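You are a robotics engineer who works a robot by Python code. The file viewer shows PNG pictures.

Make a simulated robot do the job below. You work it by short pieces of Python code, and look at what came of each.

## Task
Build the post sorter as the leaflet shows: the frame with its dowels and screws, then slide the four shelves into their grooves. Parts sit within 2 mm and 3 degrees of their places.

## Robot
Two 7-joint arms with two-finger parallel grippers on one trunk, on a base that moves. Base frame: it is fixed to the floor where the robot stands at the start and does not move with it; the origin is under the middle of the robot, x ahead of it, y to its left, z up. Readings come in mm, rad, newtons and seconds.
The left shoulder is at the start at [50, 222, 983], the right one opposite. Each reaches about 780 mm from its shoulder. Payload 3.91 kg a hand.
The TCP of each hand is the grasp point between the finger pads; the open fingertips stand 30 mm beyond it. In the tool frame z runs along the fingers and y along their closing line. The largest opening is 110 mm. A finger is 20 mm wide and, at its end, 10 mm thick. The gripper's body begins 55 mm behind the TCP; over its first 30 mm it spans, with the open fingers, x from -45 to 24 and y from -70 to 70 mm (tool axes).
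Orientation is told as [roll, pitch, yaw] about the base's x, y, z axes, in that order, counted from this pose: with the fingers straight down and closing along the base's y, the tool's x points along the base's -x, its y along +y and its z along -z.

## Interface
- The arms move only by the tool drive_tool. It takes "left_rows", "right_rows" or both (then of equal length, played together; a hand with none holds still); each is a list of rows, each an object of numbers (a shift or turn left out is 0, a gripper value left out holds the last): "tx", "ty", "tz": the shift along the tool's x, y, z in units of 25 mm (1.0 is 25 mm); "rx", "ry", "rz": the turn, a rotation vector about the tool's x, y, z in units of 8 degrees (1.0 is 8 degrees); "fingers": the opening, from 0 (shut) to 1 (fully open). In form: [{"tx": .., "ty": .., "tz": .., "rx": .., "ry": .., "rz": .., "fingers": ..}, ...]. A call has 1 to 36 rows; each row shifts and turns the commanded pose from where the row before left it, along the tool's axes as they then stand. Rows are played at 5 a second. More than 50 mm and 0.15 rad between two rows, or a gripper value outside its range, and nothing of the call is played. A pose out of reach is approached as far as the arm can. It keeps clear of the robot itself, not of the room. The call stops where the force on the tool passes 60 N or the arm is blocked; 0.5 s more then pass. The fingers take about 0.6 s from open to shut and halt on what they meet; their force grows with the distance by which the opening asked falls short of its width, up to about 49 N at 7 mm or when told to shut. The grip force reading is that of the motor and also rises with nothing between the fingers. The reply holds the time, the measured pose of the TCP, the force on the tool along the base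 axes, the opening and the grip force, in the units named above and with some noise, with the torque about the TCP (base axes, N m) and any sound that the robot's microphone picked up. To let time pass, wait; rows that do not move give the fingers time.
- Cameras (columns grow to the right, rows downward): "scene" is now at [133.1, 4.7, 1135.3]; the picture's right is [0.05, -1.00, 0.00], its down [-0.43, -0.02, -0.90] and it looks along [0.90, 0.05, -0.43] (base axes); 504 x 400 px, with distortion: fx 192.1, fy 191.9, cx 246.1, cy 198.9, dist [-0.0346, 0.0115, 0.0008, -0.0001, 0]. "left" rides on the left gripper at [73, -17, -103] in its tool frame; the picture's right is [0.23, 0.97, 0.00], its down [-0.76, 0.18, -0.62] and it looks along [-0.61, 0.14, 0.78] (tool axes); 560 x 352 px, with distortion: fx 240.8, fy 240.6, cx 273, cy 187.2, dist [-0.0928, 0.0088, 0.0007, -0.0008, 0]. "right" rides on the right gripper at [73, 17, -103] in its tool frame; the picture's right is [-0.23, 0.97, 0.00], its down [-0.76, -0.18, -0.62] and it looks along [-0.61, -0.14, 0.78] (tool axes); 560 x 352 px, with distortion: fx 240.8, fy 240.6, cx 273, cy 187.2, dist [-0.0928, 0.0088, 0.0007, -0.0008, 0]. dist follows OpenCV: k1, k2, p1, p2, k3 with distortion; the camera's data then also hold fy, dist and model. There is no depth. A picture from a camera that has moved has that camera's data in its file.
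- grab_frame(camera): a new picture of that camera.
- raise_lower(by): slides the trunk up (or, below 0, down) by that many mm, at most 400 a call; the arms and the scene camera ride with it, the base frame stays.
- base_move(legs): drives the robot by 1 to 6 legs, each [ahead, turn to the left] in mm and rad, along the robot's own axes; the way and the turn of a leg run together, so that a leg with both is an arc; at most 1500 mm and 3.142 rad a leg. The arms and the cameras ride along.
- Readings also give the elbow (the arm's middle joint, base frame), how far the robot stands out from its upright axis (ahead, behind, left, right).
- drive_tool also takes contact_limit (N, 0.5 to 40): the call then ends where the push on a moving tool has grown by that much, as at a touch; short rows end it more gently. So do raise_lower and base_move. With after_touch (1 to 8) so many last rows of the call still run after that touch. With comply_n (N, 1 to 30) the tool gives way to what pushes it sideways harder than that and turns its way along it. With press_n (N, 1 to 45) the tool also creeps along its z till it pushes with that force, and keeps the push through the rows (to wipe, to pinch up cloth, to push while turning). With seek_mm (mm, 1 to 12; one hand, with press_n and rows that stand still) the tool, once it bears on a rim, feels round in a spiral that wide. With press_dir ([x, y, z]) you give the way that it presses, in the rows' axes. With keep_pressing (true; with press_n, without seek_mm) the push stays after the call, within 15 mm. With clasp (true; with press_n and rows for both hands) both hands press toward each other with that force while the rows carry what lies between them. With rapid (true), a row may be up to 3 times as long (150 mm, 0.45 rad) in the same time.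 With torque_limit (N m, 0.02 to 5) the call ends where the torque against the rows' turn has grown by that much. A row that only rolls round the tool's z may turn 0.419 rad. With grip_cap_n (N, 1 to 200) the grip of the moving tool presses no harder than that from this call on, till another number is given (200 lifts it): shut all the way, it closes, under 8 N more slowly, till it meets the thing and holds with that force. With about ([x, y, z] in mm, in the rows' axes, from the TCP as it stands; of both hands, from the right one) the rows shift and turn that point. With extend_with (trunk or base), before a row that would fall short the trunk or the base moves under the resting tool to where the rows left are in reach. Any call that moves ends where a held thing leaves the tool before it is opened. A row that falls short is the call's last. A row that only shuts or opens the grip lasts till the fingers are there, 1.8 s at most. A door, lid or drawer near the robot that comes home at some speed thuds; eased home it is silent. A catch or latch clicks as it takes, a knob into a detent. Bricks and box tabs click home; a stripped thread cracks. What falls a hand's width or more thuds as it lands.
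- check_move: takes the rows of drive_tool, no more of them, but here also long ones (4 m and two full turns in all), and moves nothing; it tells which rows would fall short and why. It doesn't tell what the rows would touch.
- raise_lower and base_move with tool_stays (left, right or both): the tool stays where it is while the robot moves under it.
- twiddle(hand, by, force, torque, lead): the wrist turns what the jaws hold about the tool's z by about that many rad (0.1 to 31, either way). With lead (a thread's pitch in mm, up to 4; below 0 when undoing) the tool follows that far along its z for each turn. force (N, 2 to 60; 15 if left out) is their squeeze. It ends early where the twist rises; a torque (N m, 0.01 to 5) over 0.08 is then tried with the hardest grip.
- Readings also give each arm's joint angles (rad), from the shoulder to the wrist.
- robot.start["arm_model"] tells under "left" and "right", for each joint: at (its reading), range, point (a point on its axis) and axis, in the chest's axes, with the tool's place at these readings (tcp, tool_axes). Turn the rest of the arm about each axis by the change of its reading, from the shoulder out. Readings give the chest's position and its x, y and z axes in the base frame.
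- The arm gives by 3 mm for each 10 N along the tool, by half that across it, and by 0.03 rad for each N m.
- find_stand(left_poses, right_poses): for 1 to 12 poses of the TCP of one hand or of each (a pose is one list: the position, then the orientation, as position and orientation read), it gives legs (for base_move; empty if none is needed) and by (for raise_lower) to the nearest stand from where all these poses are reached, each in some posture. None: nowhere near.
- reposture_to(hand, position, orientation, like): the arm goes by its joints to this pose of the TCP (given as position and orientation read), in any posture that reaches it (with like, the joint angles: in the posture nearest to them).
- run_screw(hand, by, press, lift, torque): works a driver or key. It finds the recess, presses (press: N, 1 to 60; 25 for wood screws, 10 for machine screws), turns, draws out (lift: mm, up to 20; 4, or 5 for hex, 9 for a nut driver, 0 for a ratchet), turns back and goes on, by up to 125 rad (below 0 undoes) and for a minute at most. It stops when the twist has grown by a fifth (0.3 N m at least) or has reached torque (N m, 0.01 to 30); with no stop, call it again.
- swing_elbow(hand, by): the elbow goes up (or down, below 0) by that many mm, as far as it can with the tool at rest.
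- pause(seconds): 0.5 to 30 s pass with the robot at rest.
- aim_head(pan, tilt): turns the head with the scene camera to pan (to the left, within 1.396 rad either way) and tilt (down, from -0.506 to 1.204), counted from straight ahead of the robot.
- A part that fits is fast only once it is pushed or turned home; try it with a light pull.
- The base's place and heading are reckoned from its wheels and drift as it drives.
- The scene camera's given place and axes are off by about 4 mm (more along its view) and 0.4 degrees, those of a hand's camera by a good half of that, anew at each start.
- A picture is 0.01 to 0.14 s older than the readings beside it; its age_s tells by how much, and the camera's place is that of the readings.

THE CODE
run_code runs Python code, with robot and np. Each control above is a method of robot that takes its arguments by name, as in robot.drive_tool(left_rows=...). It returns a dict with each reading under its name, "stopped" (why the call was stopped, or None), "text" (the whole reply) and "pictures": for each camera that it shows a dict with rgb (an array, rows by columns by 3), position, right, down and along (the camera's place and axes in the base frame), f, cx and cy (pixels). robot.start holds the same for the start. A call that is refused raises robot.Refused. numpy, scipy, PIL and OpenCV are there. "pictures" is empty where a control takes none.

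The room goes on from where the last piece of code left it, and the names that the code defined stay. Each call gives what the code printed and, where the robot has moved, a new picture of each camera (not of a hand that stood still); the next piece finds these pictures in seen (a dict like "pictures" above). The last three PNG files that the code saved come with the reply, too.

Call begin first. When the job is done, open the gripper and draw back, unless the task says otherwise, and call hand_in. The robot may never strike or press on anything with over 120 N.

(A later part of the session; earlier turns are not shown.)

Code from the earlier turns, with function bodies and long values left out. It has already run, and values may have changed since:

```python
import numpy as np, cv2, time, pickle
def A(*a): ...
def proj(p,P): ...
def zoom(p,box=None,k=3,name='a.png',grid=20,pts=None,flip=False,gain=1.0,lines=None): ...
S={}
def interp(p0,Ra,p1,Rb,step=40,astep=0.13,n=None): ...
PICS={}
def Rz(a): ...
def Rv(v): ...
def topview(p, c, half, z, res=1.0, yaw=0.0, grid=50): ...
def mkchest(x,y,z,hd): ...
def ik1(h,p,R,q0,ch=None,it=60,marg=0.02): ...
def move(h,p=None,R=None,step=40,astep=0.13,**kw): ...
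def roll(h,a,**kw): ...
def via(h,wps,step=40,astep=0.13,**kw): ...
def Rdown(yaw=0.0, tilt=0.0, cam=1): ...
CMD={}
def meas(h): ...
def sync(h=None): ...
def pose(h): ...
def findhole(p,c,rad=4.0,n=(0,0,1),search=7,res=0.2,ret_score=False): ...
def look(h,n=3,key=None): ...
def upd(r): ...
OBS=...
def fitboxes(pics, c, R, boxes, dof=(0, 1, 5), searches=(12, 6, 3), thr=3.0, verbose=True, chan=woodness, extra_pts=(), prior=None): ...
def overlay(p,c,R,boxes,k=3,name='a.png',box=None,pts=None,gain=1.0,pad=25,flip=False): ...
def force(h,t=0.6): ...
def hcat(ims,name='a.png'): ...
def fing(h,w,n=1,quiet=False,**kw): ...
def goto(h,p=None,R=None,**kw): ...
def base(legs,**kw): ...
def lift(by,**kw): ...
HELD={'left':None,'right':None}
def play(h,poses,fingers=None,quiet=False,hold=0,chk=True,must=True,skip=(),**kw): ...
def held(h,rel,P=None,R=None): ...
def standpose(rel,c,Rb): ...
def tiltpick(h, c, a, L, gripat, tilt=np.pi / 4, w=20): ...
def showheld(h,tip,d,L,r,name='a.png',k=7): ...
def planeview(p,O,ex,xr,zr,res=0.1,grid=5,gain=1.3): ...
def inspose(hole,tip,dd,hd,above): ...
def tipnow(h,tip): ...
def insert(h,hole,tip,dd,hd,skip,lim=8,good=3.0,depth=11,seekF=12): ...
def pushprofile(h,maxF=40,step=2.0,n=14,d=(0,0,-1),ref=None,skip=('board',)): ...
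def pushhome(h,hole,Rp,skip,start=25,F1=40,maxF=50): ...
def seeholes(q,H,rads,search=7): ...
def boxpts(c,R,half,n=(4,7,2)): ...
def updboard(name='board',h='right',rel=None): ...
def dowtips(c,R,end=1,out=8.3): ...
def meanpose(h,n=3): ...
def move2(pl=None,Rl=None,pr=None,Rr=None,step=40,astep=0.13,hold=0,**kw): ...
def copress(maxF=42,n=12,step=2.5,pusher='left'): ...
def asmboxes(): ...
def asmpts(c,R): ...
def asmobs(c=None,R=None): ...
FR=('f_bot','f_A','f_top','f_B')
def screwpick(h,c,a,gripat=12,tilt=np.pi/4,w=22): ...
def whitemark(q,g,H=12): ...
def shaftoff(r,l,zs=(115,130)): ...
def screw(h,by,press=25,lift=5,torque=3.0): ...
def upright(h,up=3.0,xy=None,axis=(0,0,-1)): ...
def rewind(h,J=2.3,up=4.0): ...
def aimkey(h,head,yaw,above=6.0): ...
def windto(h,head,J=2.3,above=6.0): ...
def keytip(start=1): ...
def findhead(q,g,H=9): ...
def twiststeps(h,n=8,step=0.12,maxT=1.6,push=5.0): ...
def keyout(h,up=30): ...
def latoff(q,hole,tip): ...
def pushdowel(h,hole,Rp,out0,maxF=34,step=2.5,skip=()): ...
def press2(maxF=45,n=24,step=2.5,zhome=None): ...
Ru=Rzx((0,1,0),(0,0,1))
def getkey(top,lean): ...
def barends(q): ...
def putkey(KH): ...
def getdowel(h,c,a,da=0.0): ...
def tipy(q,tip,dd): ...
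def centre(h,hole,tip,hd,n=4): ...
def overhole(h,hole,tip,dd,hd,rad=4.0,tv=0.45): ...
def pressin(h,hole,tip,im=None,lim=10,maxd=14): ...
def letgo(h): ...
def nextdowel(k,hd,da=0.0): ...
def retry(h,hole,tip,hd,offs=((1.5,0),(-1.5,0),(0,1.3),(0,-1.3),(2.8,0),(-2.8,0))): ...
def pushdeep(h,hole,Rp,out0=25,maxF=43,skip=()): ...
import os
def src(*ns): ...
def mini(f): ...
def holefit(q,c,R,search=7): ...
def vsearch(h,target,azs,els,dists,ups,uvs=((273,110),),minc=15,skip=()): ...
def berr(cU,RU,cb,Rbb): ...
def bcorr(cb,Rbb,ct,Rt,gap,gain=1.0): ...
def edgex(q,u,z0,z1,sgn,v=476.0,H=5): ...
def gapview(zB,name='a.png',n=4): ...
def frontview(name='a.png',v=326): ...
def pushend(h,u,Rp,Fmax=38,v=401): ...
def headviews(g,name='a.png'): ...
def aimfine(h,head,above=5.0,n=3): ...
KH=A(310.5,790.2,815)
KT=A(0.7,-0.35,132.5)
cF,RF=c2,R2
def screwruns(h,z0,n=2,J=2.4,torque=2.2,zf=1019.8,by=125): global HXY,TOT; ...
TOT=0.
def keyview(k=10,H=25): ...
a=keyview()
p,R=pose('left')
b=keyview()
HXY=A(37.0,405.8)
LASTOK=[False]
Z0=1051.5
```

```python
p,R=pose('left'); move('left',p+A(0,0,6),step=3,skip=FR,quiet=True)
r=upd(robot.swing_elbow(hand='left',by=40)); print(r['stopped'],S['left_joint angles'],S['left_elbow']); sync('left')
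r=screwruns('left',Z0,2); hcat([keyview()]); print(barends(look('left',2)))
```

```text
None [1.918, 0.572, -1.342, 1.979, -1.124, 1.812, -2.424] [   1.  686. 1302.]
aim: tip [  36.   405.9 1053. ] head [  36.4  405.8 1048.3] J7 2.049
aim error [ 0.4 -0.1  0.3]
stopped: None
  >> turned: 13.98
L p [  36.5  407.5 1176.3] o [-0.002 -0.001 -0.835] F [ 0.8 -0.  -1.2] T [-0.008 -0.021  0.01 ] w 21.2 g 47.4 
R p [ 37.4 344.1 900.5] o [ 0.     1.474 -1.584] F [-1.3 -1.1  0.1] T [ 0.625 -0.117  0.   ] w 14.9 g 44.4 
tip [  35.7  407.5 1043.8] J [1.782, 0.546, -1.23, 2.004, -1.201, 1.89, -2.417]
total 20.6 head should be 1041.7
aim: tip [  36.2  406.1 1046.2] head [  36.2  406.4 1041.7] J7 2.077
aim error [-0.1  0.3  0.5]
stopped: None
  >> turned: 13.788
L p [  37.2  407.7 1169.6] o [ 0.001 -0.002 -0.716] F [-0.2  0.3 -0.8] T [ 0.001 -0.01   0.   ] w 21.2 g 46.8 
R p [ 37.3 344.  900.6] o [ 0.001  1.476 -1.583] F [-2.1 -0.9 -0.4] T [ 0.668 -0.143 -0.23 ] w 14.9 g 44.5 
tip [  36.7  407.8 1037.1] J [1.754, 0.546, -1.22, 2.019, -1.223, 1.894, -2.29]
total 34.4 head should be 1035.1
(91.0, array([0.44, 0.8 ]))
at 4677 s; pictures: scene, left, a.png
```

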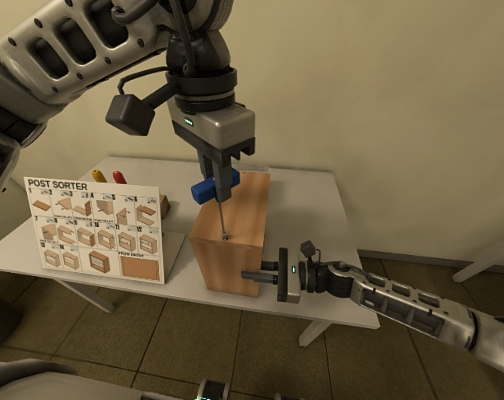

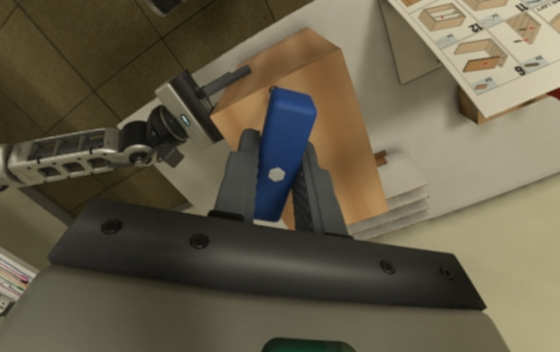

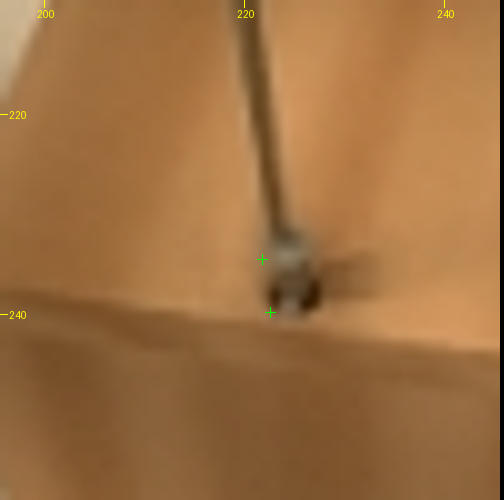

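```python
r=screwruns('left',Z0,2); hcat([keyview()]); print(barends(look('left',2)))
```

```text
aim: tip [  36.5  406.4 1039.3] head [  36.5  406.9 1035.1] J7 2.087
aim error [-0.   0.4  0.8]
stopped: None
  >> turned: 13.928
L p [  36.3  407.4 1163.8] o [ 0.004  0.    -0.757] F [-0.6 -1.  -1. ] T [ 0.002 -0.02  -0.01 ] w 21.2 g 47.1 
R p [ 37.3 343.9 900.5] o [ 0.004  1.475 -1.585] F [-2.8 -1.1  0.2] T [ 0.616 -0.128 -0.26 ] w 14.9 g 44.1 
tip [  35.9  408.  1031.3] J [1.751, 0.555, -1.244, 2.032, -1.234, 1.873, -2.332]
total 48.3 head should be 1028.4
aim: tip [  35.6  407.  1033.4] head [  36.3  407.1 1028.4] J7 2.058
aim error [-0.3 -0.4  1.1]
stopped: None
  >> turned: 14.032
L p [  36.2  407.9 1157. ] o [ 0.    -0.001 -0.822] F [ 0.2  0.2 -0.7] T [ 0.001 -0.01   0.01 ] w 21.2 g 47.4 
R p [ 35.2 343.9 900.8] o [ 0.003  1.476 -1.588] F [-0.6 -1.1  0.6] T [ 0.512  0.102 -0.22 ] w 14.9 g 44.0 
tip [  35.6  408.1 1024.5] J [1.775, 0.571, -1.292, 2.042, -1.232, 1.829, -2.414]
total 62.4 head should be 1021.7
(90.99, array([0.43, 0.74]))
at 4811 s; pictures: scene, left, a.png
```

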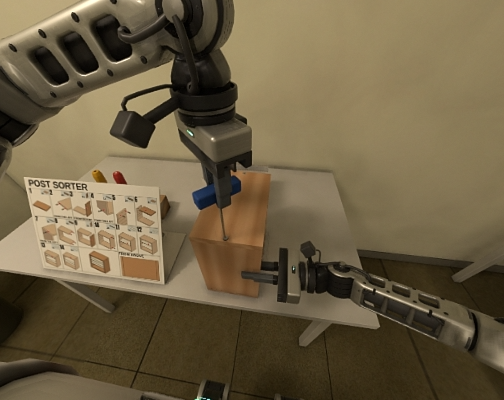

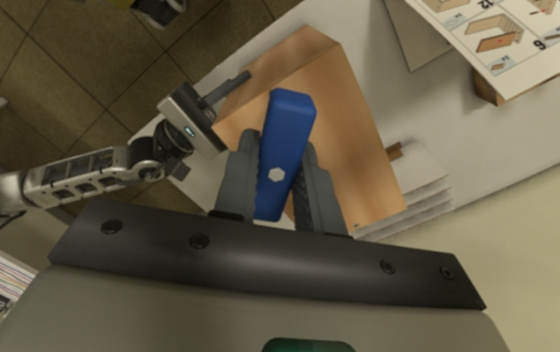

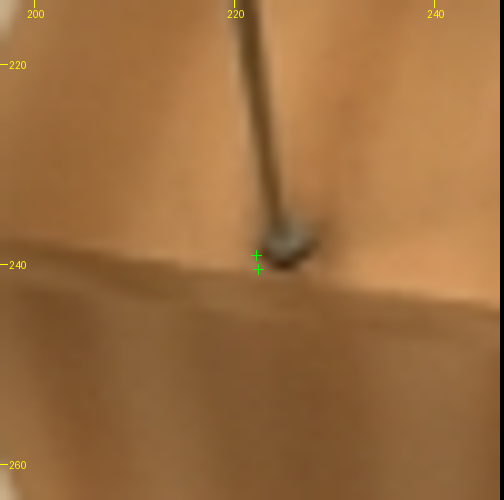

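```python
r=screwruns('left',Z0+1.0,1,by=5.1,torque=1.9); hcat([keyview()])
```

```text
aim: tip [  35.6  407.3 1027.8] head [  36.2  407.4 1022.7] J7 2.11
aim error [ 0.5  0.1 -0.2]
stopped: the grip bears no more twist
  >> turned: 2.967 | stopped: the grip bears no more twist
L p [  37.7  408.2 1147.9] o [-0.016 -0.005  0.337] F [-0.6  0.2 -0.6] T [-0.029  0.088 -0.05 ] w 21.1 g 47.7 STOP: the grip bears no more twist
R p [ 35.3 343.9 900.8] o [ 0.005  1.472 -1.581] F [-2.5 -0.3  0.9] T [-0.656  0.024 -0.19 ] w 14.9 g 43.6 STOP: the grip bears no more twist
tip [  38.5  405.9 1015.4] J [1.887, 0.607, -1.436, 2.065, -1.199, 1.703, -1.29]
total 65.3 head should be 1021.3
at 4840 s; pictures: scene, left, a.png
```

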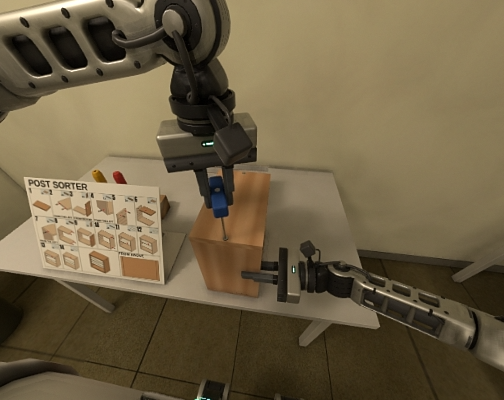

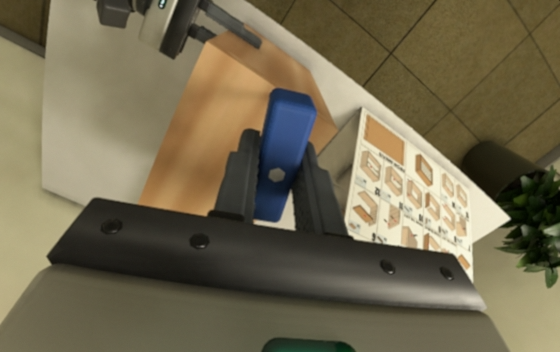

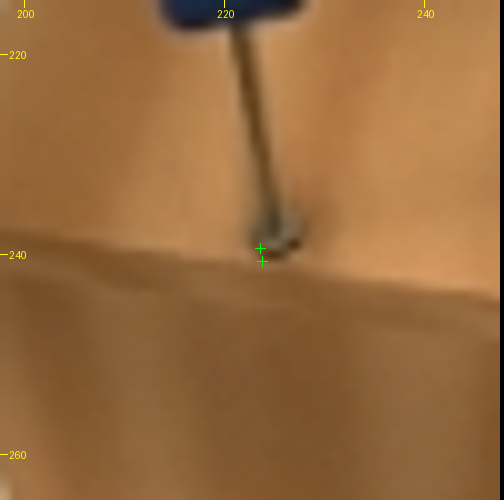

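```python
twiststeps('left',12,0.13,maxT=1.62,push=6); print(tipnow('left',KT))
```

```text
0 twist -0.45 F [-1.8 -0.1 13.6] J7 -1.393 w 21.1 | other T [-0.454  0.115 -0.07 ]
1 twist -1.14 F [-1.7  0.5 13.2] J7 -1.494 w 21.1 | other T [ 0.623 -0.097 -0.41 ]
2 twist -1.05 F [-1.  -0.9 12.7] J7 -1.628 w 21.1 | other T [-0.648  0.145 -0.36 ]
3 twist -1.16 F [-1.6 -0.1 15.3] J7 -1.751 w 21.1 | other T [ 0.627 -0.137 -0.47 ]
4 twist -1.14 F [-2.2  0.6 14.6] J7 -1.876 w 21.1 | other T [-0.609  0.159 -0.35 ]
5 twist -1.14 F [-1.1  0.9 12.7] J7 -1.998 w 21.1 | other T [ 0.626 -0.127 -0.48 ]
6 twist -1.08 F [-1.7  0.4 14.3] J7 -2.128 w 21.2 | other T [-0.66   0.164 -0.45 ]
7 twist -1.15 F [-1.7  0.2 14.3] J7 -2.257 w 21.2 | other T [ 0.626 -0.127 -0.45 ]
8 twist -1.09 F [-1.6  1.8 13.1] J7 -2.382 w 21.2 | other T [-0.645  0.115 -0.39 ]
9 twist -1.10 F [-2.1 -0.  13.4] J7 -2.51 w 21.2 | other T [ 0.615 -0.118 -0.48 ]
10 twist -1.16 F [-1.7  0.5 13.5] J7 -2.632 w 21.2 | other T [-0.619  0.158 -0.4  ]
11 twist -1.17 F [-1.8 -0.6  9.7] J7 -2.765 w 21.2 | other T [ 0.501 -0.08  -0.43 ]
[  38.169  406.825 1016.703]
at 4849 s; pictures: scene, left
```

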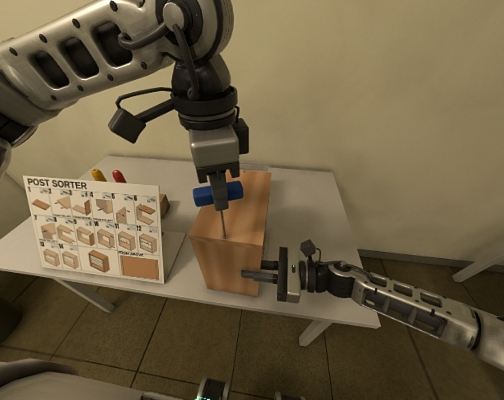

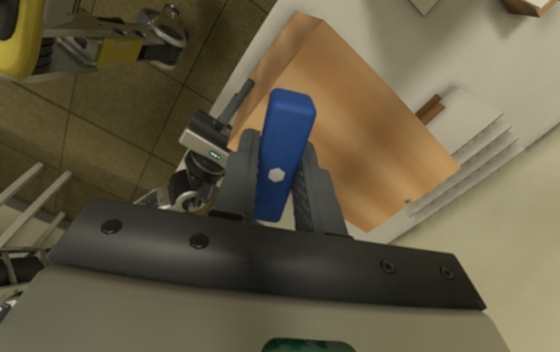

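```python
keyout('left',up=12); TOT+=1.35; P,Rm=meanpose('left',2); CMD['left']=[P,Rm,2]
roll('left',-3.8,quiet=True); T1=headviews(A(36.5,407,1020.7),name='b.png'); print(barends(look('left',2)))
```

```text
twist -0.02
L p [  36.7  408.2 1157. ] o [ 0.008 -0.013 -1.128] F [ 0.4  0.9 -1.6] T [-0.009 -0.011  0.01 ] w 21.2 g 47.4 
L p [  37.5  407.4 1169.1] o [ 0.008 -0.011 -1.128] F [ 0.2 -0.6 -0.4] T [0.005 0.051 0.01 ] w 21.2 g 47.7 
head [  38.8  405.8 1020.7] score 26.3
head [  37.7  406.7 1020.7] score 32.5
tri [  38.9  406.4 1023.5] [[-0.2, 0.6], [0.1, -0.6]] [2.344, 0.424, -1.848, 1.998, -0.895, 1.377, 1.415]
(91.25, array([0.54, 0.02]))
at 4859 s; pictures: scene, left, b.png
```

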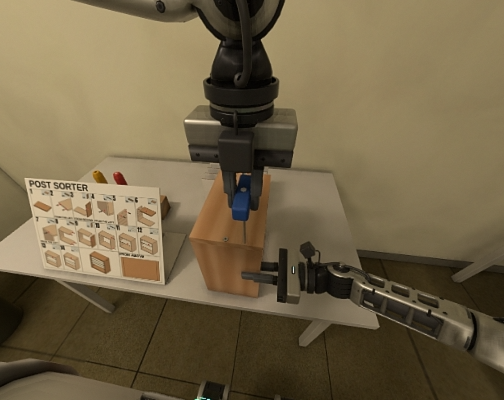

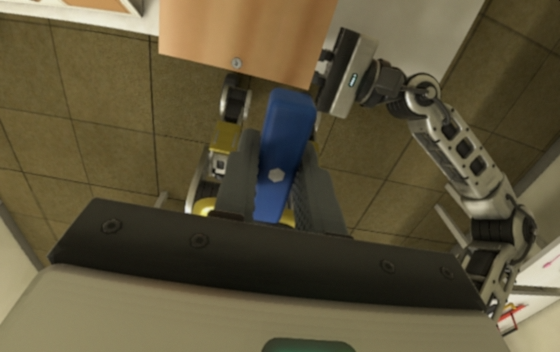

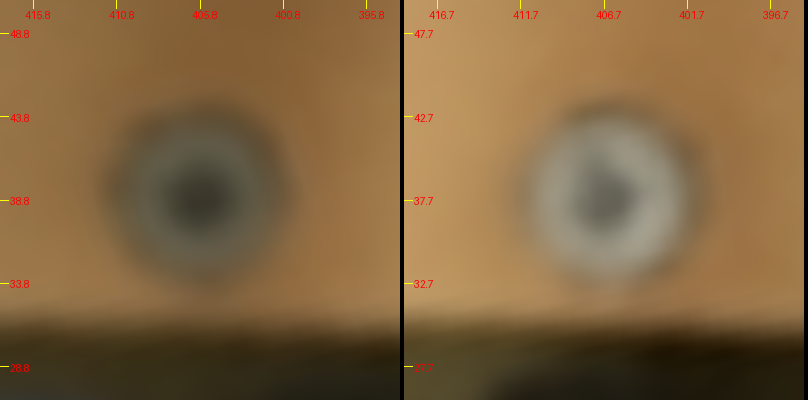

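```python
H1=A(38.0,406.4,1020.8); move('left',H1+A(0,0,12)-Rdown(0,0,1)@KT,Rdown(0,0,1),quiet=True,skip=FR)
windto('left',H1,J=2.5,above=5.0); aimfine('left',H1)
r=screw('left',0.3); TOT+=r['turned']; print(TOT)
if not r['stopped']:
    n=int((S['left_joint angles'][6]+2.8)/0.128); twiststeps('left',n,0.13,maxT=1.55,push=6); print(tipnow('left',KT))
```

```text
aim: tip [  36.8  407.1 1026.3] head [  38.   406.4 1020.8] J7 2.37
aim error [-0.3  0.6 -0.4]
stopped: the grip bears no more twist
  >> turned: 0.035 | stopped: the grip bears no more twist
L p [  36.5  405.3 1147.7] o [-0.001  0.004 -2.276] F [-1.2 -0.3  0.1] T [-0.026  0.158  0.   ] w 21.0 g 47.5 STOP: the grip bears no more twist
R p [ 35.2 344.1 900.7] o [ 0.003  1.473 -1.587] F [ 0.4 -1.5 -0.2] T [ 0.615 -0.118 -0.34 ] w 14.9 g 44.3 STOP: the grip bears no more twist
tip [  36.9  406.5 1015.2] J [2.449, 0.492, -2.066, 2.053, -0.881, 1.269, 2.131]
66.71199999999999
at 4882 s; pictures: scene, left
```

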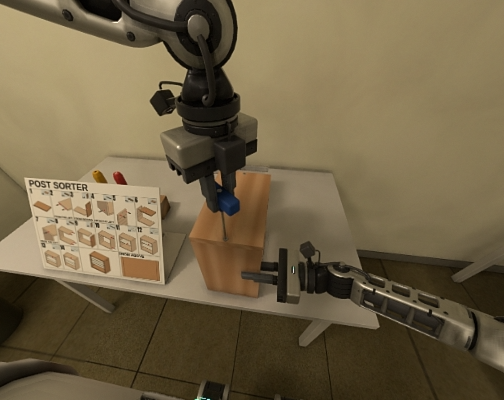

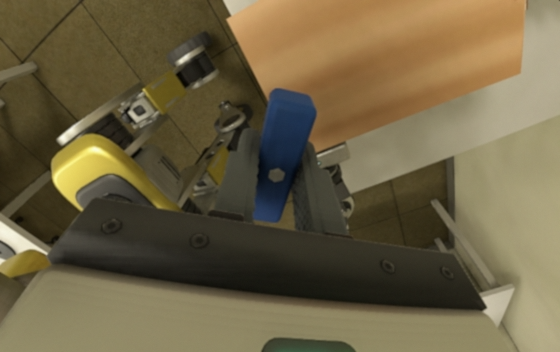

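```python
twiststeps('left',34,0.13,maxT=1.55,push=6); print(tipnow('left',KT))
```

```text
0 twist -1.13 F [-0.9  2.1 13.2] J7 2.056 w 21.0 | other T [ 0.464 -0.114 -0.34 ]
1 twist -1.17 F [-2.1  0.7 14.2] J7 1.937 w 21.0 | other T [-0.489  0.161 -0.4  ]
2 twist -1.18 F [-1.1  1.2 14.3] J7 1.824 w 21.0 | other T [ 0.456 -0.135 -0.36 ]
3 twist -1.15 F [-2.3 -0.1 14.3] J7 1.7 w 21.0 | other T [-0.48   0.172 -0.36 ]
4 twist -1.15 F [-0.7  2.3 11.6] J7 1.59 w 21.3 | other T [-0.467  0.143 -0.42 ]
5 twist -1.16 F [-0.7  2.4 11.7] J7 1.475 w 21.3 | other T [ 0.453 -0.105 -0.46 ]
6 twist -1.15 F [-1.8  1.1 13.7] J7 1.347 w 21.3 | other T [-0.486  0.131 -0.45 ]
7 twist -1.06 F [-1.4  1.7 11.4] J7 1.229 w 21.3 | other T [ 0.475 -0.123 -0.51 ]
8 twist -1.13 F [-2.  -0.5 10.6] J7 1.112 w 21.3 | other T [-0.5   0.17 -0.41]
9 twist -1.16 F [-3.   1.  13.7] J7 0.984 w 21.3 | other T [-0.475  0.123 -0.38 ]
10 twist -1.18 F [-1.4  1.4 11.2] J7 0.867 w 21.3 | other T [ 0.453 -0.105 -0.47 ]
11 twist -1.16 F [-2.8  0.4 10.7] J7 0.731 w 21.3 | other T [-0.476  0.133 -0.45 ]
12 twist -1.16 F [-1.9  2.1 11.6] J7 0.613 w 21.3 | other T [ 0.467 -0.143 -0.52 ]
13 twist -1.18 F [-2.9  0.6 12.1] J7 0.494 w 21.3 | other T [-0.476  0.133 -0.46 ]
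14 twist -1.12 F [-3.6 -0.3 11.5] J7 0.365 w 21.3 | other T [ 0.483 -0.102 -0.38 ]
15 twist -1.45 F [-1.9  0.4 11.3] J7 0.255 w 21.3 | other T [ 0.646 -0.125 -0.58 ]
16 twist -1.75 F [-1.8  1.2 11.1] J7 0.143 w 21.4 | other T [-0.62   0.168 -0.98 ]
[  40.069  406.519 1014.398]
at 4895 s; pictures: scene, left
```

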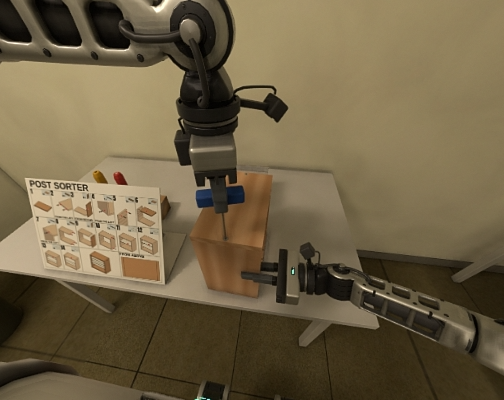

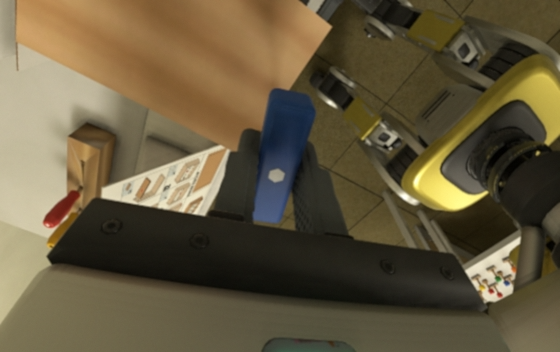

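```python
keyout('left',up=30)
fing('right',50,2,quiet=True); P,Rm=meas('right'); CMD['right']=[P,Rm,1]
move('right',P-Rm[:,2]*60,step=12,skip=('f_top',),quiet=True); move('right',A(130,240,900),quiet=True)
goto('left',A(170,520,1200),Rdown(0,0,1),quiet=True)
base([[88,0]])
q=look('left',3); c1,R1=fitboxes([q],cF,RF,asmboxes(),dof=(0,1,5),searches=(8,5,3))
q=look('right',3); c2,R2=fitboxes([q],cF,RF,asmboxes(),dof=(0,1,5),searches=(8,5,3)); cF,RF=c2,R2; asmobs(cF,RF)
via('left',[(A(290,600,1190),Rdown(0,0,1)),(A(303,640,1020),Rdown(0,0,1)),(A(290,760,1000),Rdown(0,0,1))],quiet=True)
q=look('left',3); X=findhole(q,KH,3.0,search=5); print(X,barends(q)); topview(q,KH,30,815,res=0.15,grid=10).save('a.png')
```

```text
twist 0.02
L p [  38.7  406.7 1155.6] o [ 0.    -0.005  1.909] F [ 0.5  0.1 -0.9] T [ 0.02   0.002 -0.03 ] w 21.4 g 48.2 
L p [  36.6  407.5 1186.6] o [ 0.001 -0.004  1.913] F [ 0.   0.9 -1. ] T [ 0.018  0.022 -0.02 ] w 21.4 g 47.8 
base [-205.081  318.807   -0.015] chest [-206.   319.4 1212.2]
fit [264.1 399.8 885. ] rot [-1.571  0.     1.543] n 57 med 0.16 sd [0.14 0.26 0.23]
fit [263.7 398.3 885. ] rot [-1.571 -0.     1.542] n 50 med 0.14 sd [0.08 0.27 0.11]
[305.598 791.502 815.   ] (92.21, array([-0.2 ,  0.87]))
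at 4911 s; pictures: scene, right, left, a.png
```

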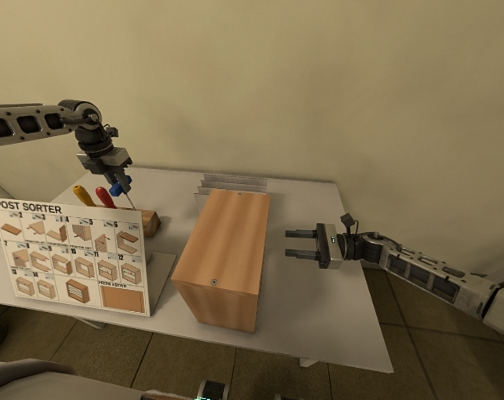

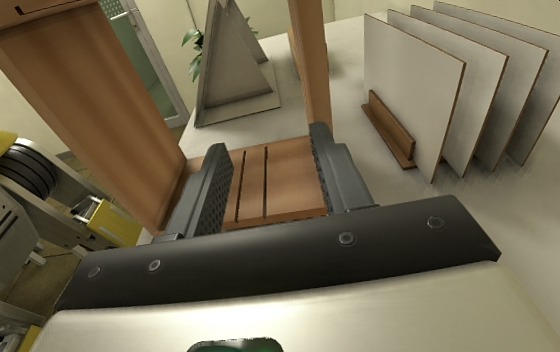

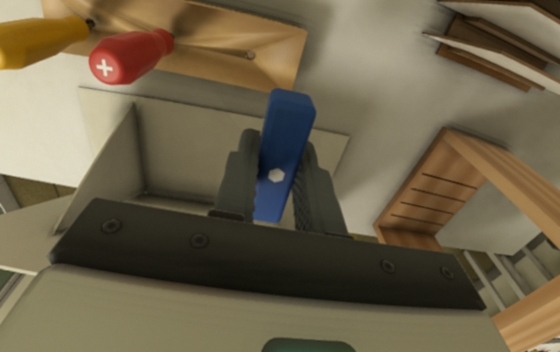

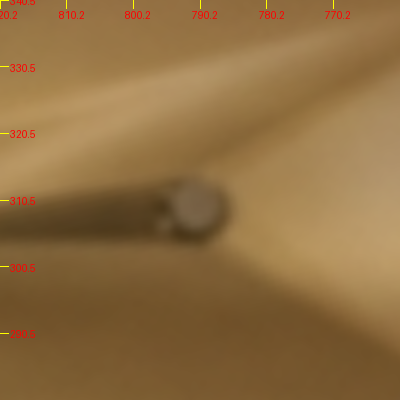

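```python
KT=A(0.2,-0.2,131.8); move('left',A(308,788,990),quiet=True)
putkey(A(309.8,790.3,815))
q=look('left',3); top=whitemark(q,A(310,791,885.4)); print(top); topview(q,A(310,790,0),60,885.4,res=0.25,grid=10).save('a.png')
```

```text
touch [309.5 789.1 886.7] F [0.7 0.5 0.5] T [ 0.052 -0.015 -0.01 ]
[309.  789.  754.9]
  tight: hand ('red', 14.5, 0) arm ('leaf', 73.4, 0)
[313.566 791.19  885.4  ]
at 4924 s; pictures: scene, left, a.png
```

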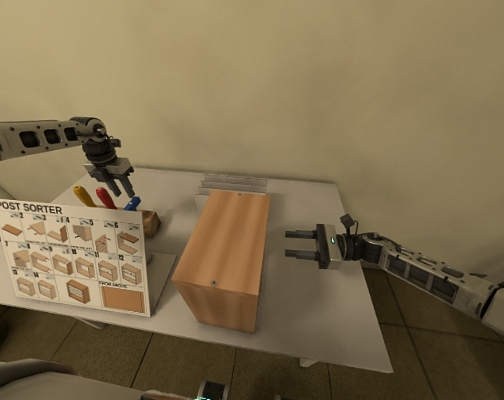

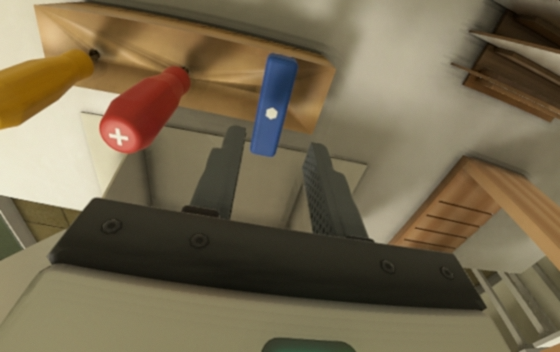

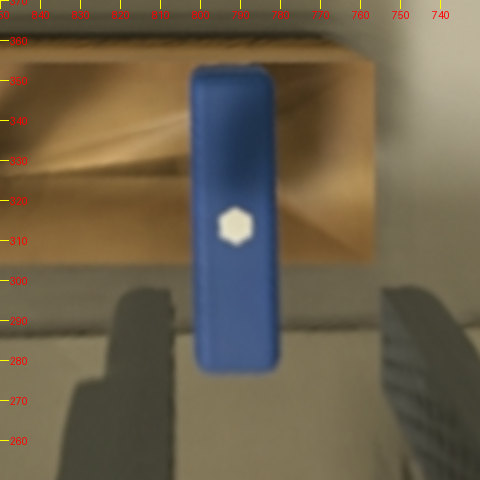

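```python
print(list(PICS.keys())); print(len(os.listdir('pics')), sorted(os.listdir('pics'))[:10])
move('left',A(290,640,1120),quiet=True)
```

```text
['L0', 'L330_65', 'L205_65', 'L80_65', 'L80_145', 'L205_145', 'L330_145', 'L310_225', 'L200_225', 'L130_190', 'ov1', 's1', 'r1', 'r2', 'r3', 'r4', 'r5', 'b1', 'b2', 'm1', 'm2', 'm3', 'tm1', 'tm2', 'tm3', 't4', 't5', 'ts', 'far', 'far2', 'A1']
4650 ['000_left.json', '000_left.png', '000_right.json', '000_right.png', '000_scene.json', '000_scene.png', '001_left.json', '001_left.png', '001_right.json', '001_right.png']
at 4926 s; pictures: scene, left
```

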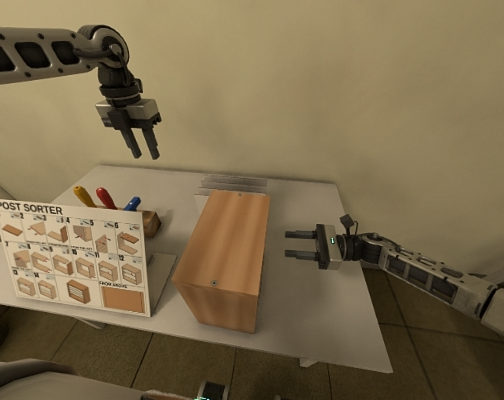

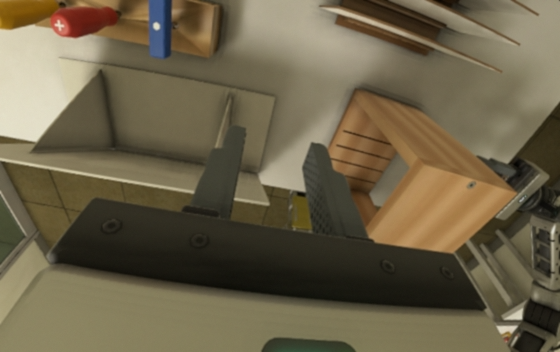

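```python
for k,n in(('L330_145','a.png'),('L80_65','b.png'),('L205_65','c.png')):
    zoom(PICS[k],(80,0,480,230),k=3,flip=True,grid=0,name=n)
```

```text
at 4926 s; pictures: a.png, b.png, c.png
```

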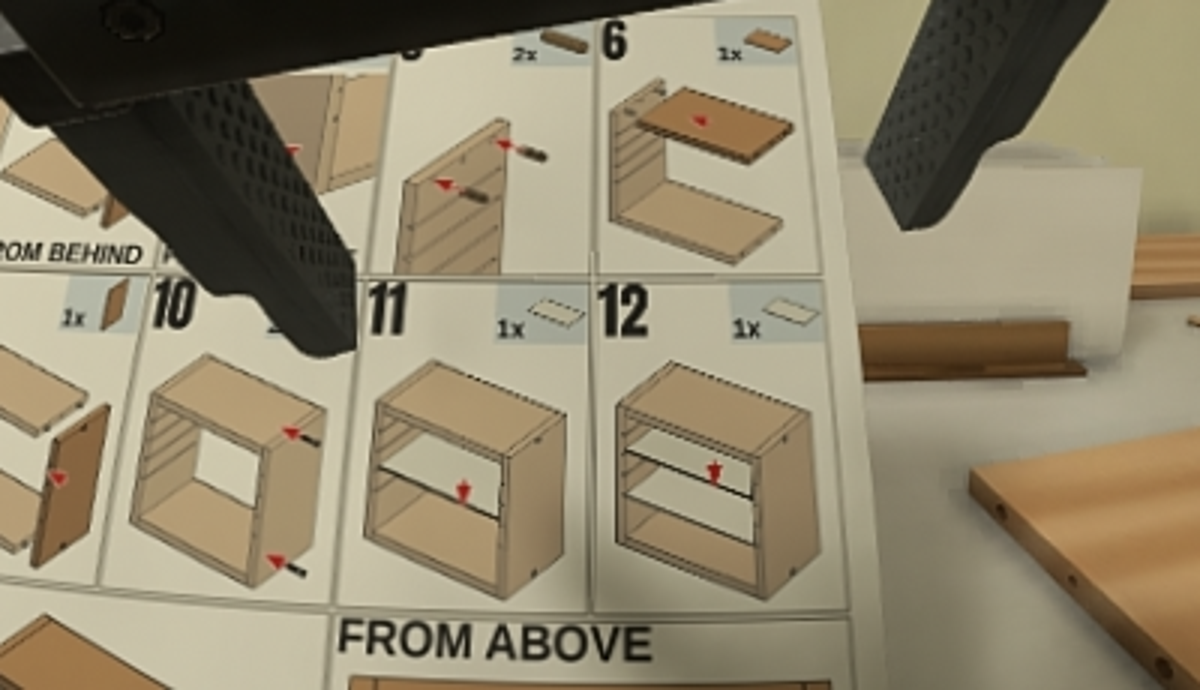

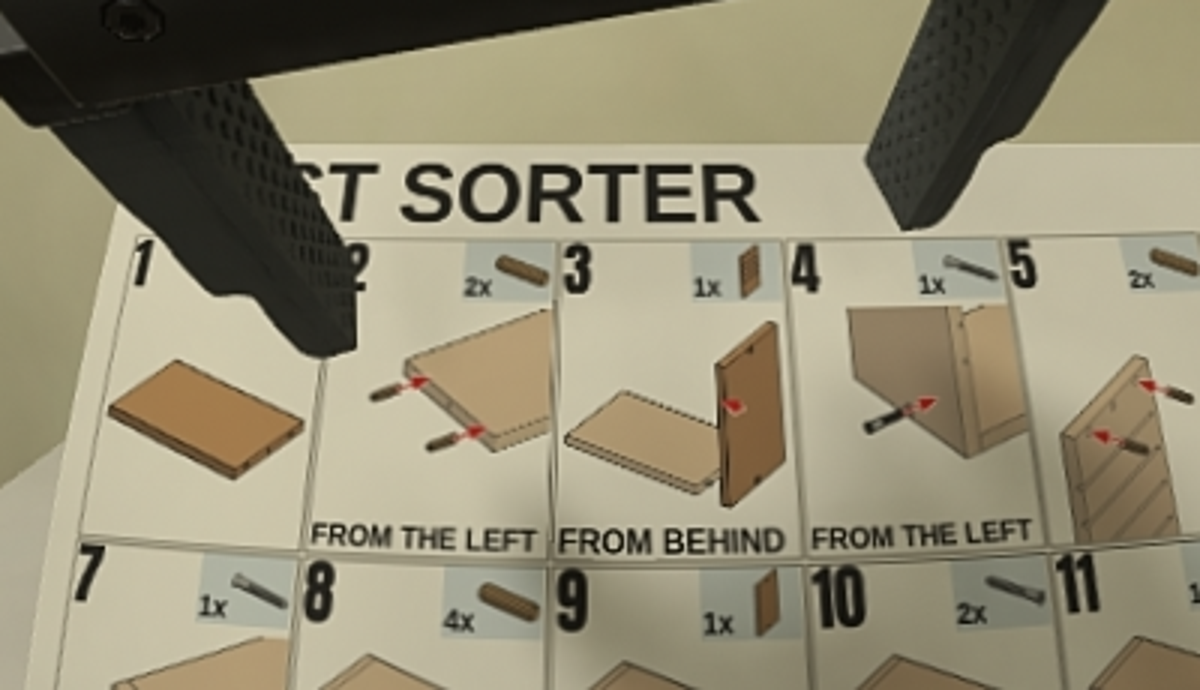

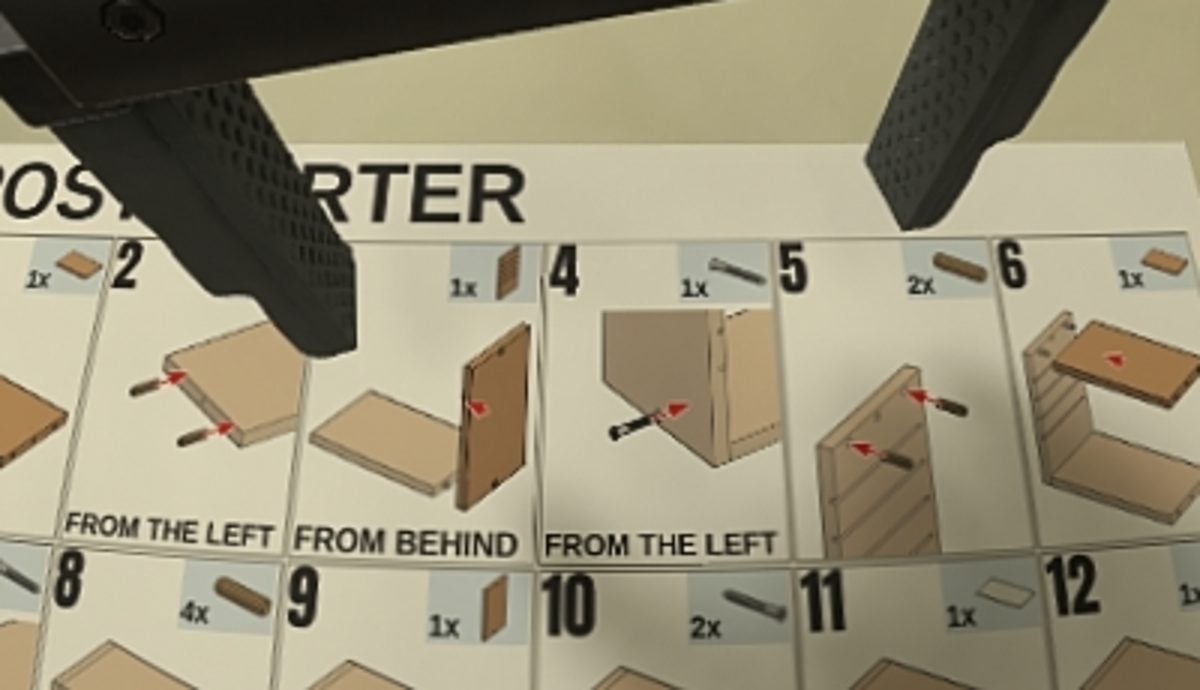

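```python
FBOX=A(75,135,120); FC=A(0,0,112.5)
def fpose(cc,R): return A(cc)-R@FC,R
R_side=np.array([[0,0,-1],[1,0,0],[0,-1,0]],float); R_up=Rv(A(0,np.pi/2,0))@R_side; R_back=Rv(A(-np.pi/2,0,0))@R_up; print(R_up.round(0),R_back.round(0))
GP=A(-75+24,0,225); GR=R_side.T@Ru
def zc(R): return 750+np.abs(R[2])@FBOX
def tcpfor(cc,R): c,_=fpose(cc,R); return c+R@GP,R@GR
path=[(A(151+9*t,401,0),Rv(A(0,t*np.pi/2,0))@R_side) for t in np.linspace(0,1,5)]+[(A(160,155,0),R_up)]
for t in np.linspace(0,1,5)[1:]:
    R=Rv(A(-t*np.pi/2,0,0))@R_up; path.append((A(160,230,750)+R@A(-75,0,120),R))
for bx,cz in((-240,1130),(-240,1060)):
    ch=mkchest(bx,319,cz,0); q=A([0.6,0.855,-1.328,1.766,-0.394,0.646,-2.053]); print(bx,cz)
    for cc,R in path:
        cc=cc.copy(); cc[2]=zc(R); p,Rt=tcpfor(cc,R); q,ok=ik1('right',p,Rt,q,ch,it=200); print('  ',cc.round(0),p.round(0),ok,q.round(1))
print(OBS['head'][0],OBS['head'][2]); print(S['stands out'] if 'stands out' in S else [k for k in S])
```

```text
[[ 0. -1. -0.]
 [ 1.  0.  0.]
 [ 0. -0.  1.]] [[ 0. -1. -0.]
 [ 0. -0.  1.]
 [-1. -0.  0.]]
-240 1130
   [151. 401. 885.] [ 38. 350. 885.] True [ 0.6  0.8 -1.4  2.  -0.4  0.4 -2. ]
   [153. 401. 921.] [ 49. 350. 964.] True [ 0.9  0.9 -1.5  2.2 -0.3  0.2 -1.6]
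   [156. 401. 930.] [  76.  350. 1010.] True [ 1.1  0.9 -1.6  2.2 -0.   0.2 -1.2]
   [158. 401. 913.] [ 115.  350. 1016.] True [ 1.3  0.8 -1.6  2.1  0.2  0.3 -0.9]
   [160. 401. 870.] [160. 350. 982.] True [ 1.3  0.7 -1.8  1.8  0.3  0.5 -0.6]
   [160. 155. 870.] [160. 104. 982.] True [ 1.5  1.3 -1.9  1.7  0.1  1.2 -0.5]
   [160. 207. 890.] [ 160.  203. 1013.] True [ 1.8  1.1 -2.   2.  -0.3  0.7  0.1]
   [160. 262. 888.] [ 160.  305. 1003.] True [ 2.1  0.6 -2.2  2.  -0.6  0.5  0.6]
   [160. 312. 865.] [160. 397. 955.] True [ 2.2  0.  -2.3  1.7 -0.6  0.6  1. ]
   [160. 350. 825.] [160. 462. 876.] True [ 1.9 -0.4 -2.2  1.2 -0.9  1.   1.3]
-240 1060
   [151. 401. 885.] [ 38. 350. 885.] True [ 0.8  0.9 -1.4  2.2 -0.4  0.2 -1.8]
   [153. 401. 921.] [ 49. 350. 964.] True [ 1.1  0.9 -1.5  2.3 -0.2  0.1 -1.4]
   [156. 401. 930.] [  76.  350. 1010.] True [ 1.4  0.9 -1.6  2.3  0.   0.2 -1. ]
   [158. 401. 913.] [ 115.  350. 1016.] True [ 1.5  0.8 -1.7  2.1  0.2  0.3 -0.8]
   [160. 401. 870.] [160. 350. 982.] True [ 1.5  0.8 -1.8  1.9  0.4  0.4 -0.5]
   [160. 155. 870.] [160. 104. 982.] True [ 1.8  1.3 -2.   1.8  0.1  1.1 -0.3]
   [160. 207. 890.] [ 160.  203. 1013.] True [ 2.1  1.1 -2.1  2.  -0.3  0.8  0.2]
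   [160. 262. 888.] [ 160.  305. 1003.] True [ 2.3  0.6 -2.2  1.9 -0.5  0.6  0.7]
   [160. 312. 865.] [160. 397. 955.] True [ 2.3  0.1 -2.2  1.7 -0.5  0.7  1. ]
   [160. 350. 825.] [160. 462. 876.] True [ 2.1 -0.4 -2.2  1.2 -0.7  1.1  1.2]
[-161.4    318.476 1376.1  ] [95. 85. 75.]
[598.0, 293.0, 508.0, 477.0]
at 4926 s; pictures: none, as the robot has not moved
```

```python
move('left',A(250,680,1200),quiet=True); move('right',A(110,240,970),quiet=True)
base([[-35,0]]); lift(-82)
q=look('right',3); cF,RF=fitboxes([q],cF,RF,asmboxes(),dof=(0,1,5),searches=(8,5,3)); asmobs(cF,RF)
gp=cF+RF@GP; Rg=RF@GR; move('right',gp-Rg[:,2]*70,Rg,quiet=True,fingers=50); print(S['right_joint angles'],S['right_elbow'])
q=look('right',3); cF,RF=fitboxes([q],cF,RF,asmboxes(),dof=(0,1,5),searches=(5,3)); asmobs(cF,RF); overlay(q,cF,RF,asmboxes(),k=2,box=(0,0,560,352))
r=upd(robot.aim_head(pan=0.0,tilt=0.65))
```

```text
base [-241.822  321.3     -0.012] chest [-243.   319.3 1212.1]
chest [-242.8  319.8 1130.5]
fit [263.5 397.9 885. ] rot [-1.571 -0.     1.544] n 48 med 0.22 sd [0.08 0.15 0.13]
[0.457, 0.99, -1.243, 2.072, -0.332, 0.525, -2.121] [-112. -144.  970.]
fit [263.4 396.8 885. ] rot [-1.571 -0.     1.542] n 41 med 0.09 sd [0.06 0.14 0.1 ]
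at 4935 s; pictures: scene, right, left, a.png
```

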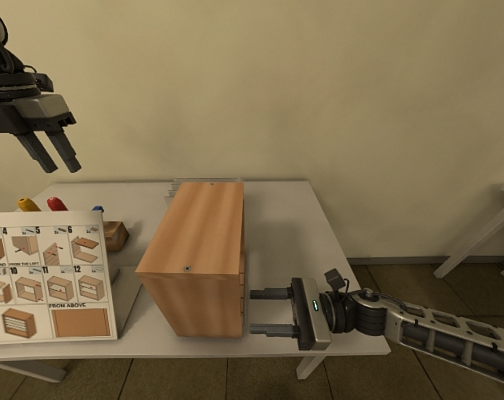

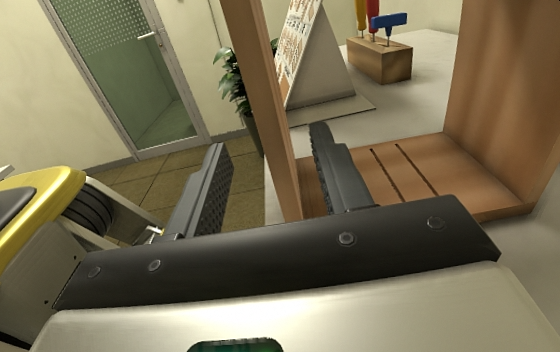

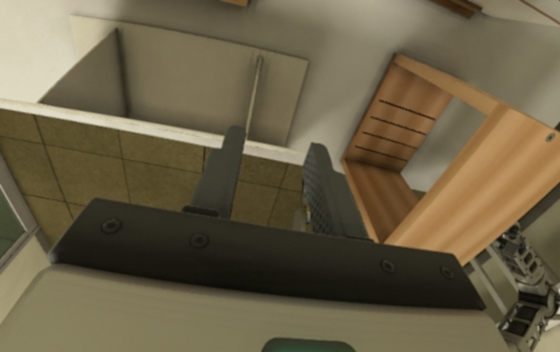

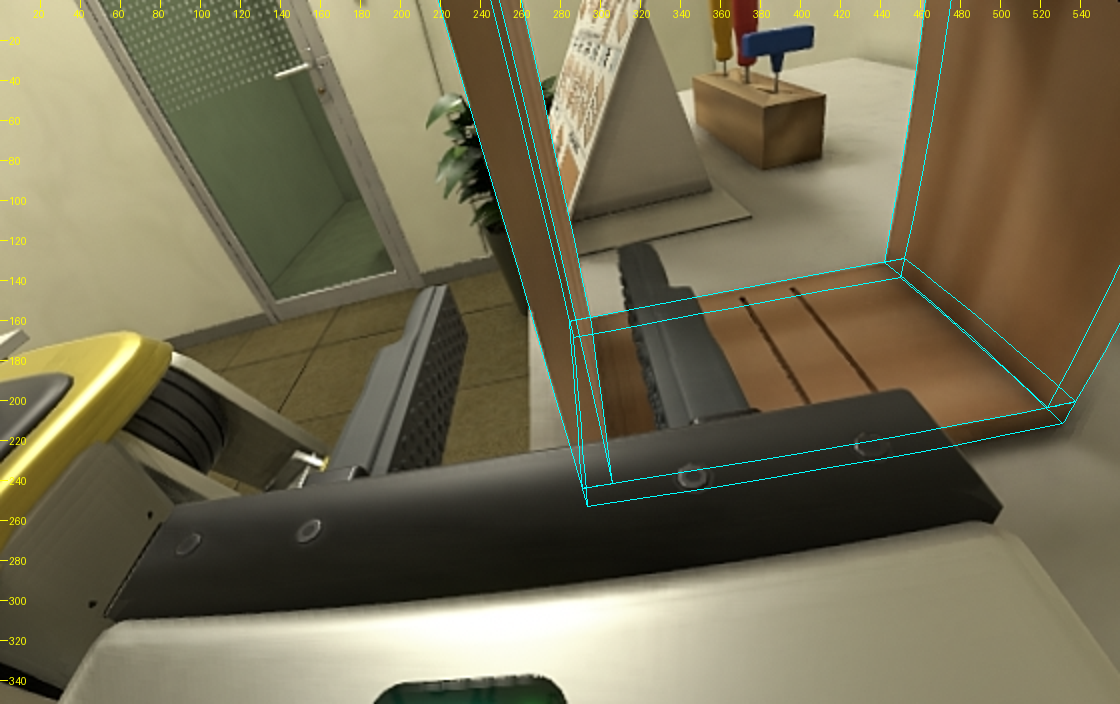

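```python
gp=cF+RF@GP; Rg=RF@GR; move('right',gp,Rg,step=12,skip=('f_top',),quiet=True)
fing('right',24,2,quiet=True); fing('right',0,3,grip_cap_n=12,quiet=True); fing('right',0,3,grip_cap_n=200)
P,Rm=meanpose('right',2); CMD['right']=[P,Rm,2]; cc0=cF+RF@FC; relF=(Rm.T@(cc0-P),Rm.T@RF); print(relF[0].round(1))
asmobs(); HELD['right']=boxpts(relF[0],relF[1],FBOX,n=(3,5,5))
def ftip(states,h='right',**kw):
    P=[standpose(relF,cc,R) for cc,R in states]; p,R=pose(h); Q=[]
    for p1,R1 in P: Q+=interp(p,R,p1,R1,10,0.04); p,R=p1,R1
    play(h,Q,quiet=True,skip=('table',),**kw); F,T=force(h); c,Rr=held(h,relF)
    print('cc',c.round(0),'low',round(c[2]-np.abs(Rr[2])@FBOX,1),'F',F,'T',T,'w',S[h+'_grip_width'],S[h+'_joint angles'])
RF0=RF.copy()
def st1(t):
    R=Rz(0.029*t)@Rv(RF0[:,0]*t*np.pi/2)@RF0; return A(cc0[0]+(165-cc0[0])*t,cc0[1],zc(R)),R
for a,b in((0,0.15),(0.15,0.35)): ftip([st1(t) for t in np.linspace(a,b,5)[1:]])
```

```text
R p [ 36.5 352.  886.1] o [3.048 1.567 1.446] F [-1.8  0.1  1.5] T [-0.71   0.259 -0.11 ] w 14.9 g 44.2 
[ -1.5 112.9  51.5]
cc [156. 399. 910.] low 750.2 F [ 2.2  0.2 -8.2] T [-0.014  0.139 -0.21 ] w 14.9 [0.747, 0.833, -1.429, 2.175, -0.328, 0.227, -1.728]
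cc [157. 401. 927.] low 749.1 F [ 2.   0.2 -8.6] T [ 0.027  0.224 -0.15 ] w 14.9 [1.0, 0.853, -1.511, 2.227, -0.15, 0.185, -1.396]
at 4947 s; pictures: scene, right
```

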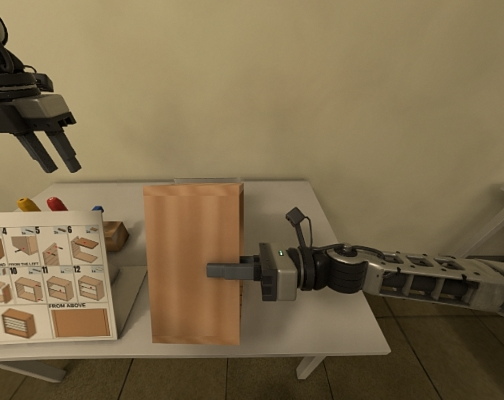

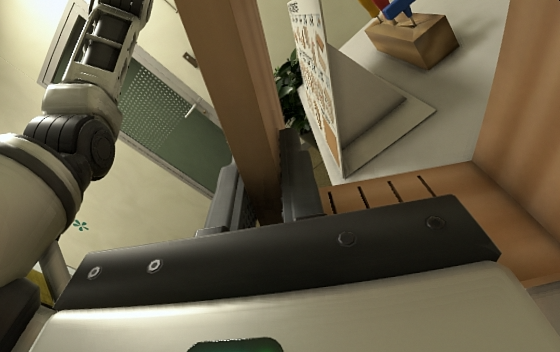

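```python
def st1b(t,dz=0):
    c,R=st1(t); return c+A(0,0,dz),R
ftip([st1b(t,1) for t in np.linspace(0.35,0.55,5)[1:]])
ftip([st1b(t,2) for t in np.linspace(0.55,0.75,5)[1:]])
ftip([st1b(t,4) for t in np.linspace(0.75,1.0,6)[1:]])
```

```text
cc [160. 400. 928.] low 749.4 F [ 1.1 -0.1 -9.8] T [-0.039  0.479 -0.16 ] w 14.9 [1.206, 0.846, -1.593, 2.185, 0.094, 0.216, -1.168]
cc [162. 398. 912.] low 750.4 F [  0.8   0.2 -12. ] T [-0.259  0.667 -0.08 ] w 14.9 [1.332, 0.806, -1.684, 2.063, 0.222, 0.314, -0.904]
cc [166. 401. 875.] low 753.5 F [ -0.7  -0.6 -15.5] T [-0.819 -0.053 -0.01 ] w 14.9 [1.389, 0.7, -1.819, 1.815, 0.384, 0.503, -0.682]
at 4956 s; pictures: scene, right
```

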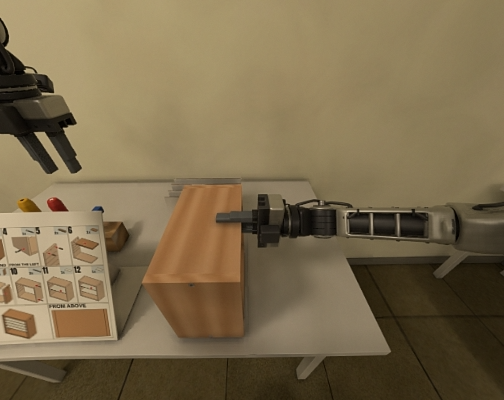

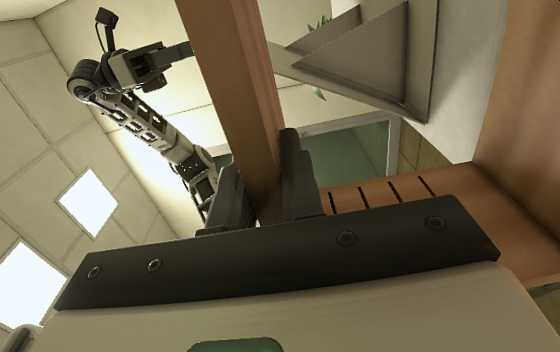

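```python
Ru_=st1(1.0)[1]; print(Ru_.round(3))
ftip([(A(165,399,882),R_up),(A(165,125,882),R_up)])
q=look('scene',3); c,Rr_=held('right',relF); c0,_=fpose(c,Rr_); c1,R1=fitboxes([q],c0,Rr_,asmboxes(),dof=(0,1,2,3,4,5),searches=(5,3)); print(c0.round(1)); overlay(q,c0,Rr_,asmboxes(),k=4)
for z in(876,873,871,869.5): ftip([(A(165,125,z),R_up)])
```

```text
[[ 0. -1.  0.]
 [ 1.  0.  0.]
 [-0.  0.  1.]]
cc [170. 124. 882.] low 761.6 F [ -0.8   0.3 -14.9] T [-0.831 -0.034  0.   ] w 14.9 [1.524, 1.257, -1.95, 1.583, 0.112, 1.265, -0.442]
fit [177.5 121.6 769.1] rot [-0.006  0.018  1.576] n 92 med 0.12 sd [0.27 0.24 0.37 0.21 0.16 0.17]
[169.7 123.8 770.1]
cc [168. 125. 877.] low 756.4 F [  0.5   0.6 -15.3] T [-0.863 -0.017 -0.01 ] w 14.9 [1.51, 1.251, -1.951, 1.574, 0.113, 1.271, -0.457]
cc [169. 124. 875.] low 754.5 F [  0.7  -0.2 -14.7] T [-0.809 -0.052  0.04 ] w 14.9 [1.503, 1.246, -1.951, 1.567, 0.117, 1.271, -0.463]
cc [169. 125. 873.] low 752.3 F [  0.8   0.9 -15.3] T [-0.77  -0.038  0.   ] w 14.9 [1.497, 1.243, -1.951, 1.567, 0.117, 1.271, -0.469]
cc [168. 125. 872.] low 751.4 F [ -0.7  -0.1 -15.5] T [-0.793 -0.01  -0.02 ] w 14.9 [1.494, 1.243, -1.951, 1.566, 0.117, 1.272, -0.473]
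at 4968 s; pictures: scene, right, a.png
```

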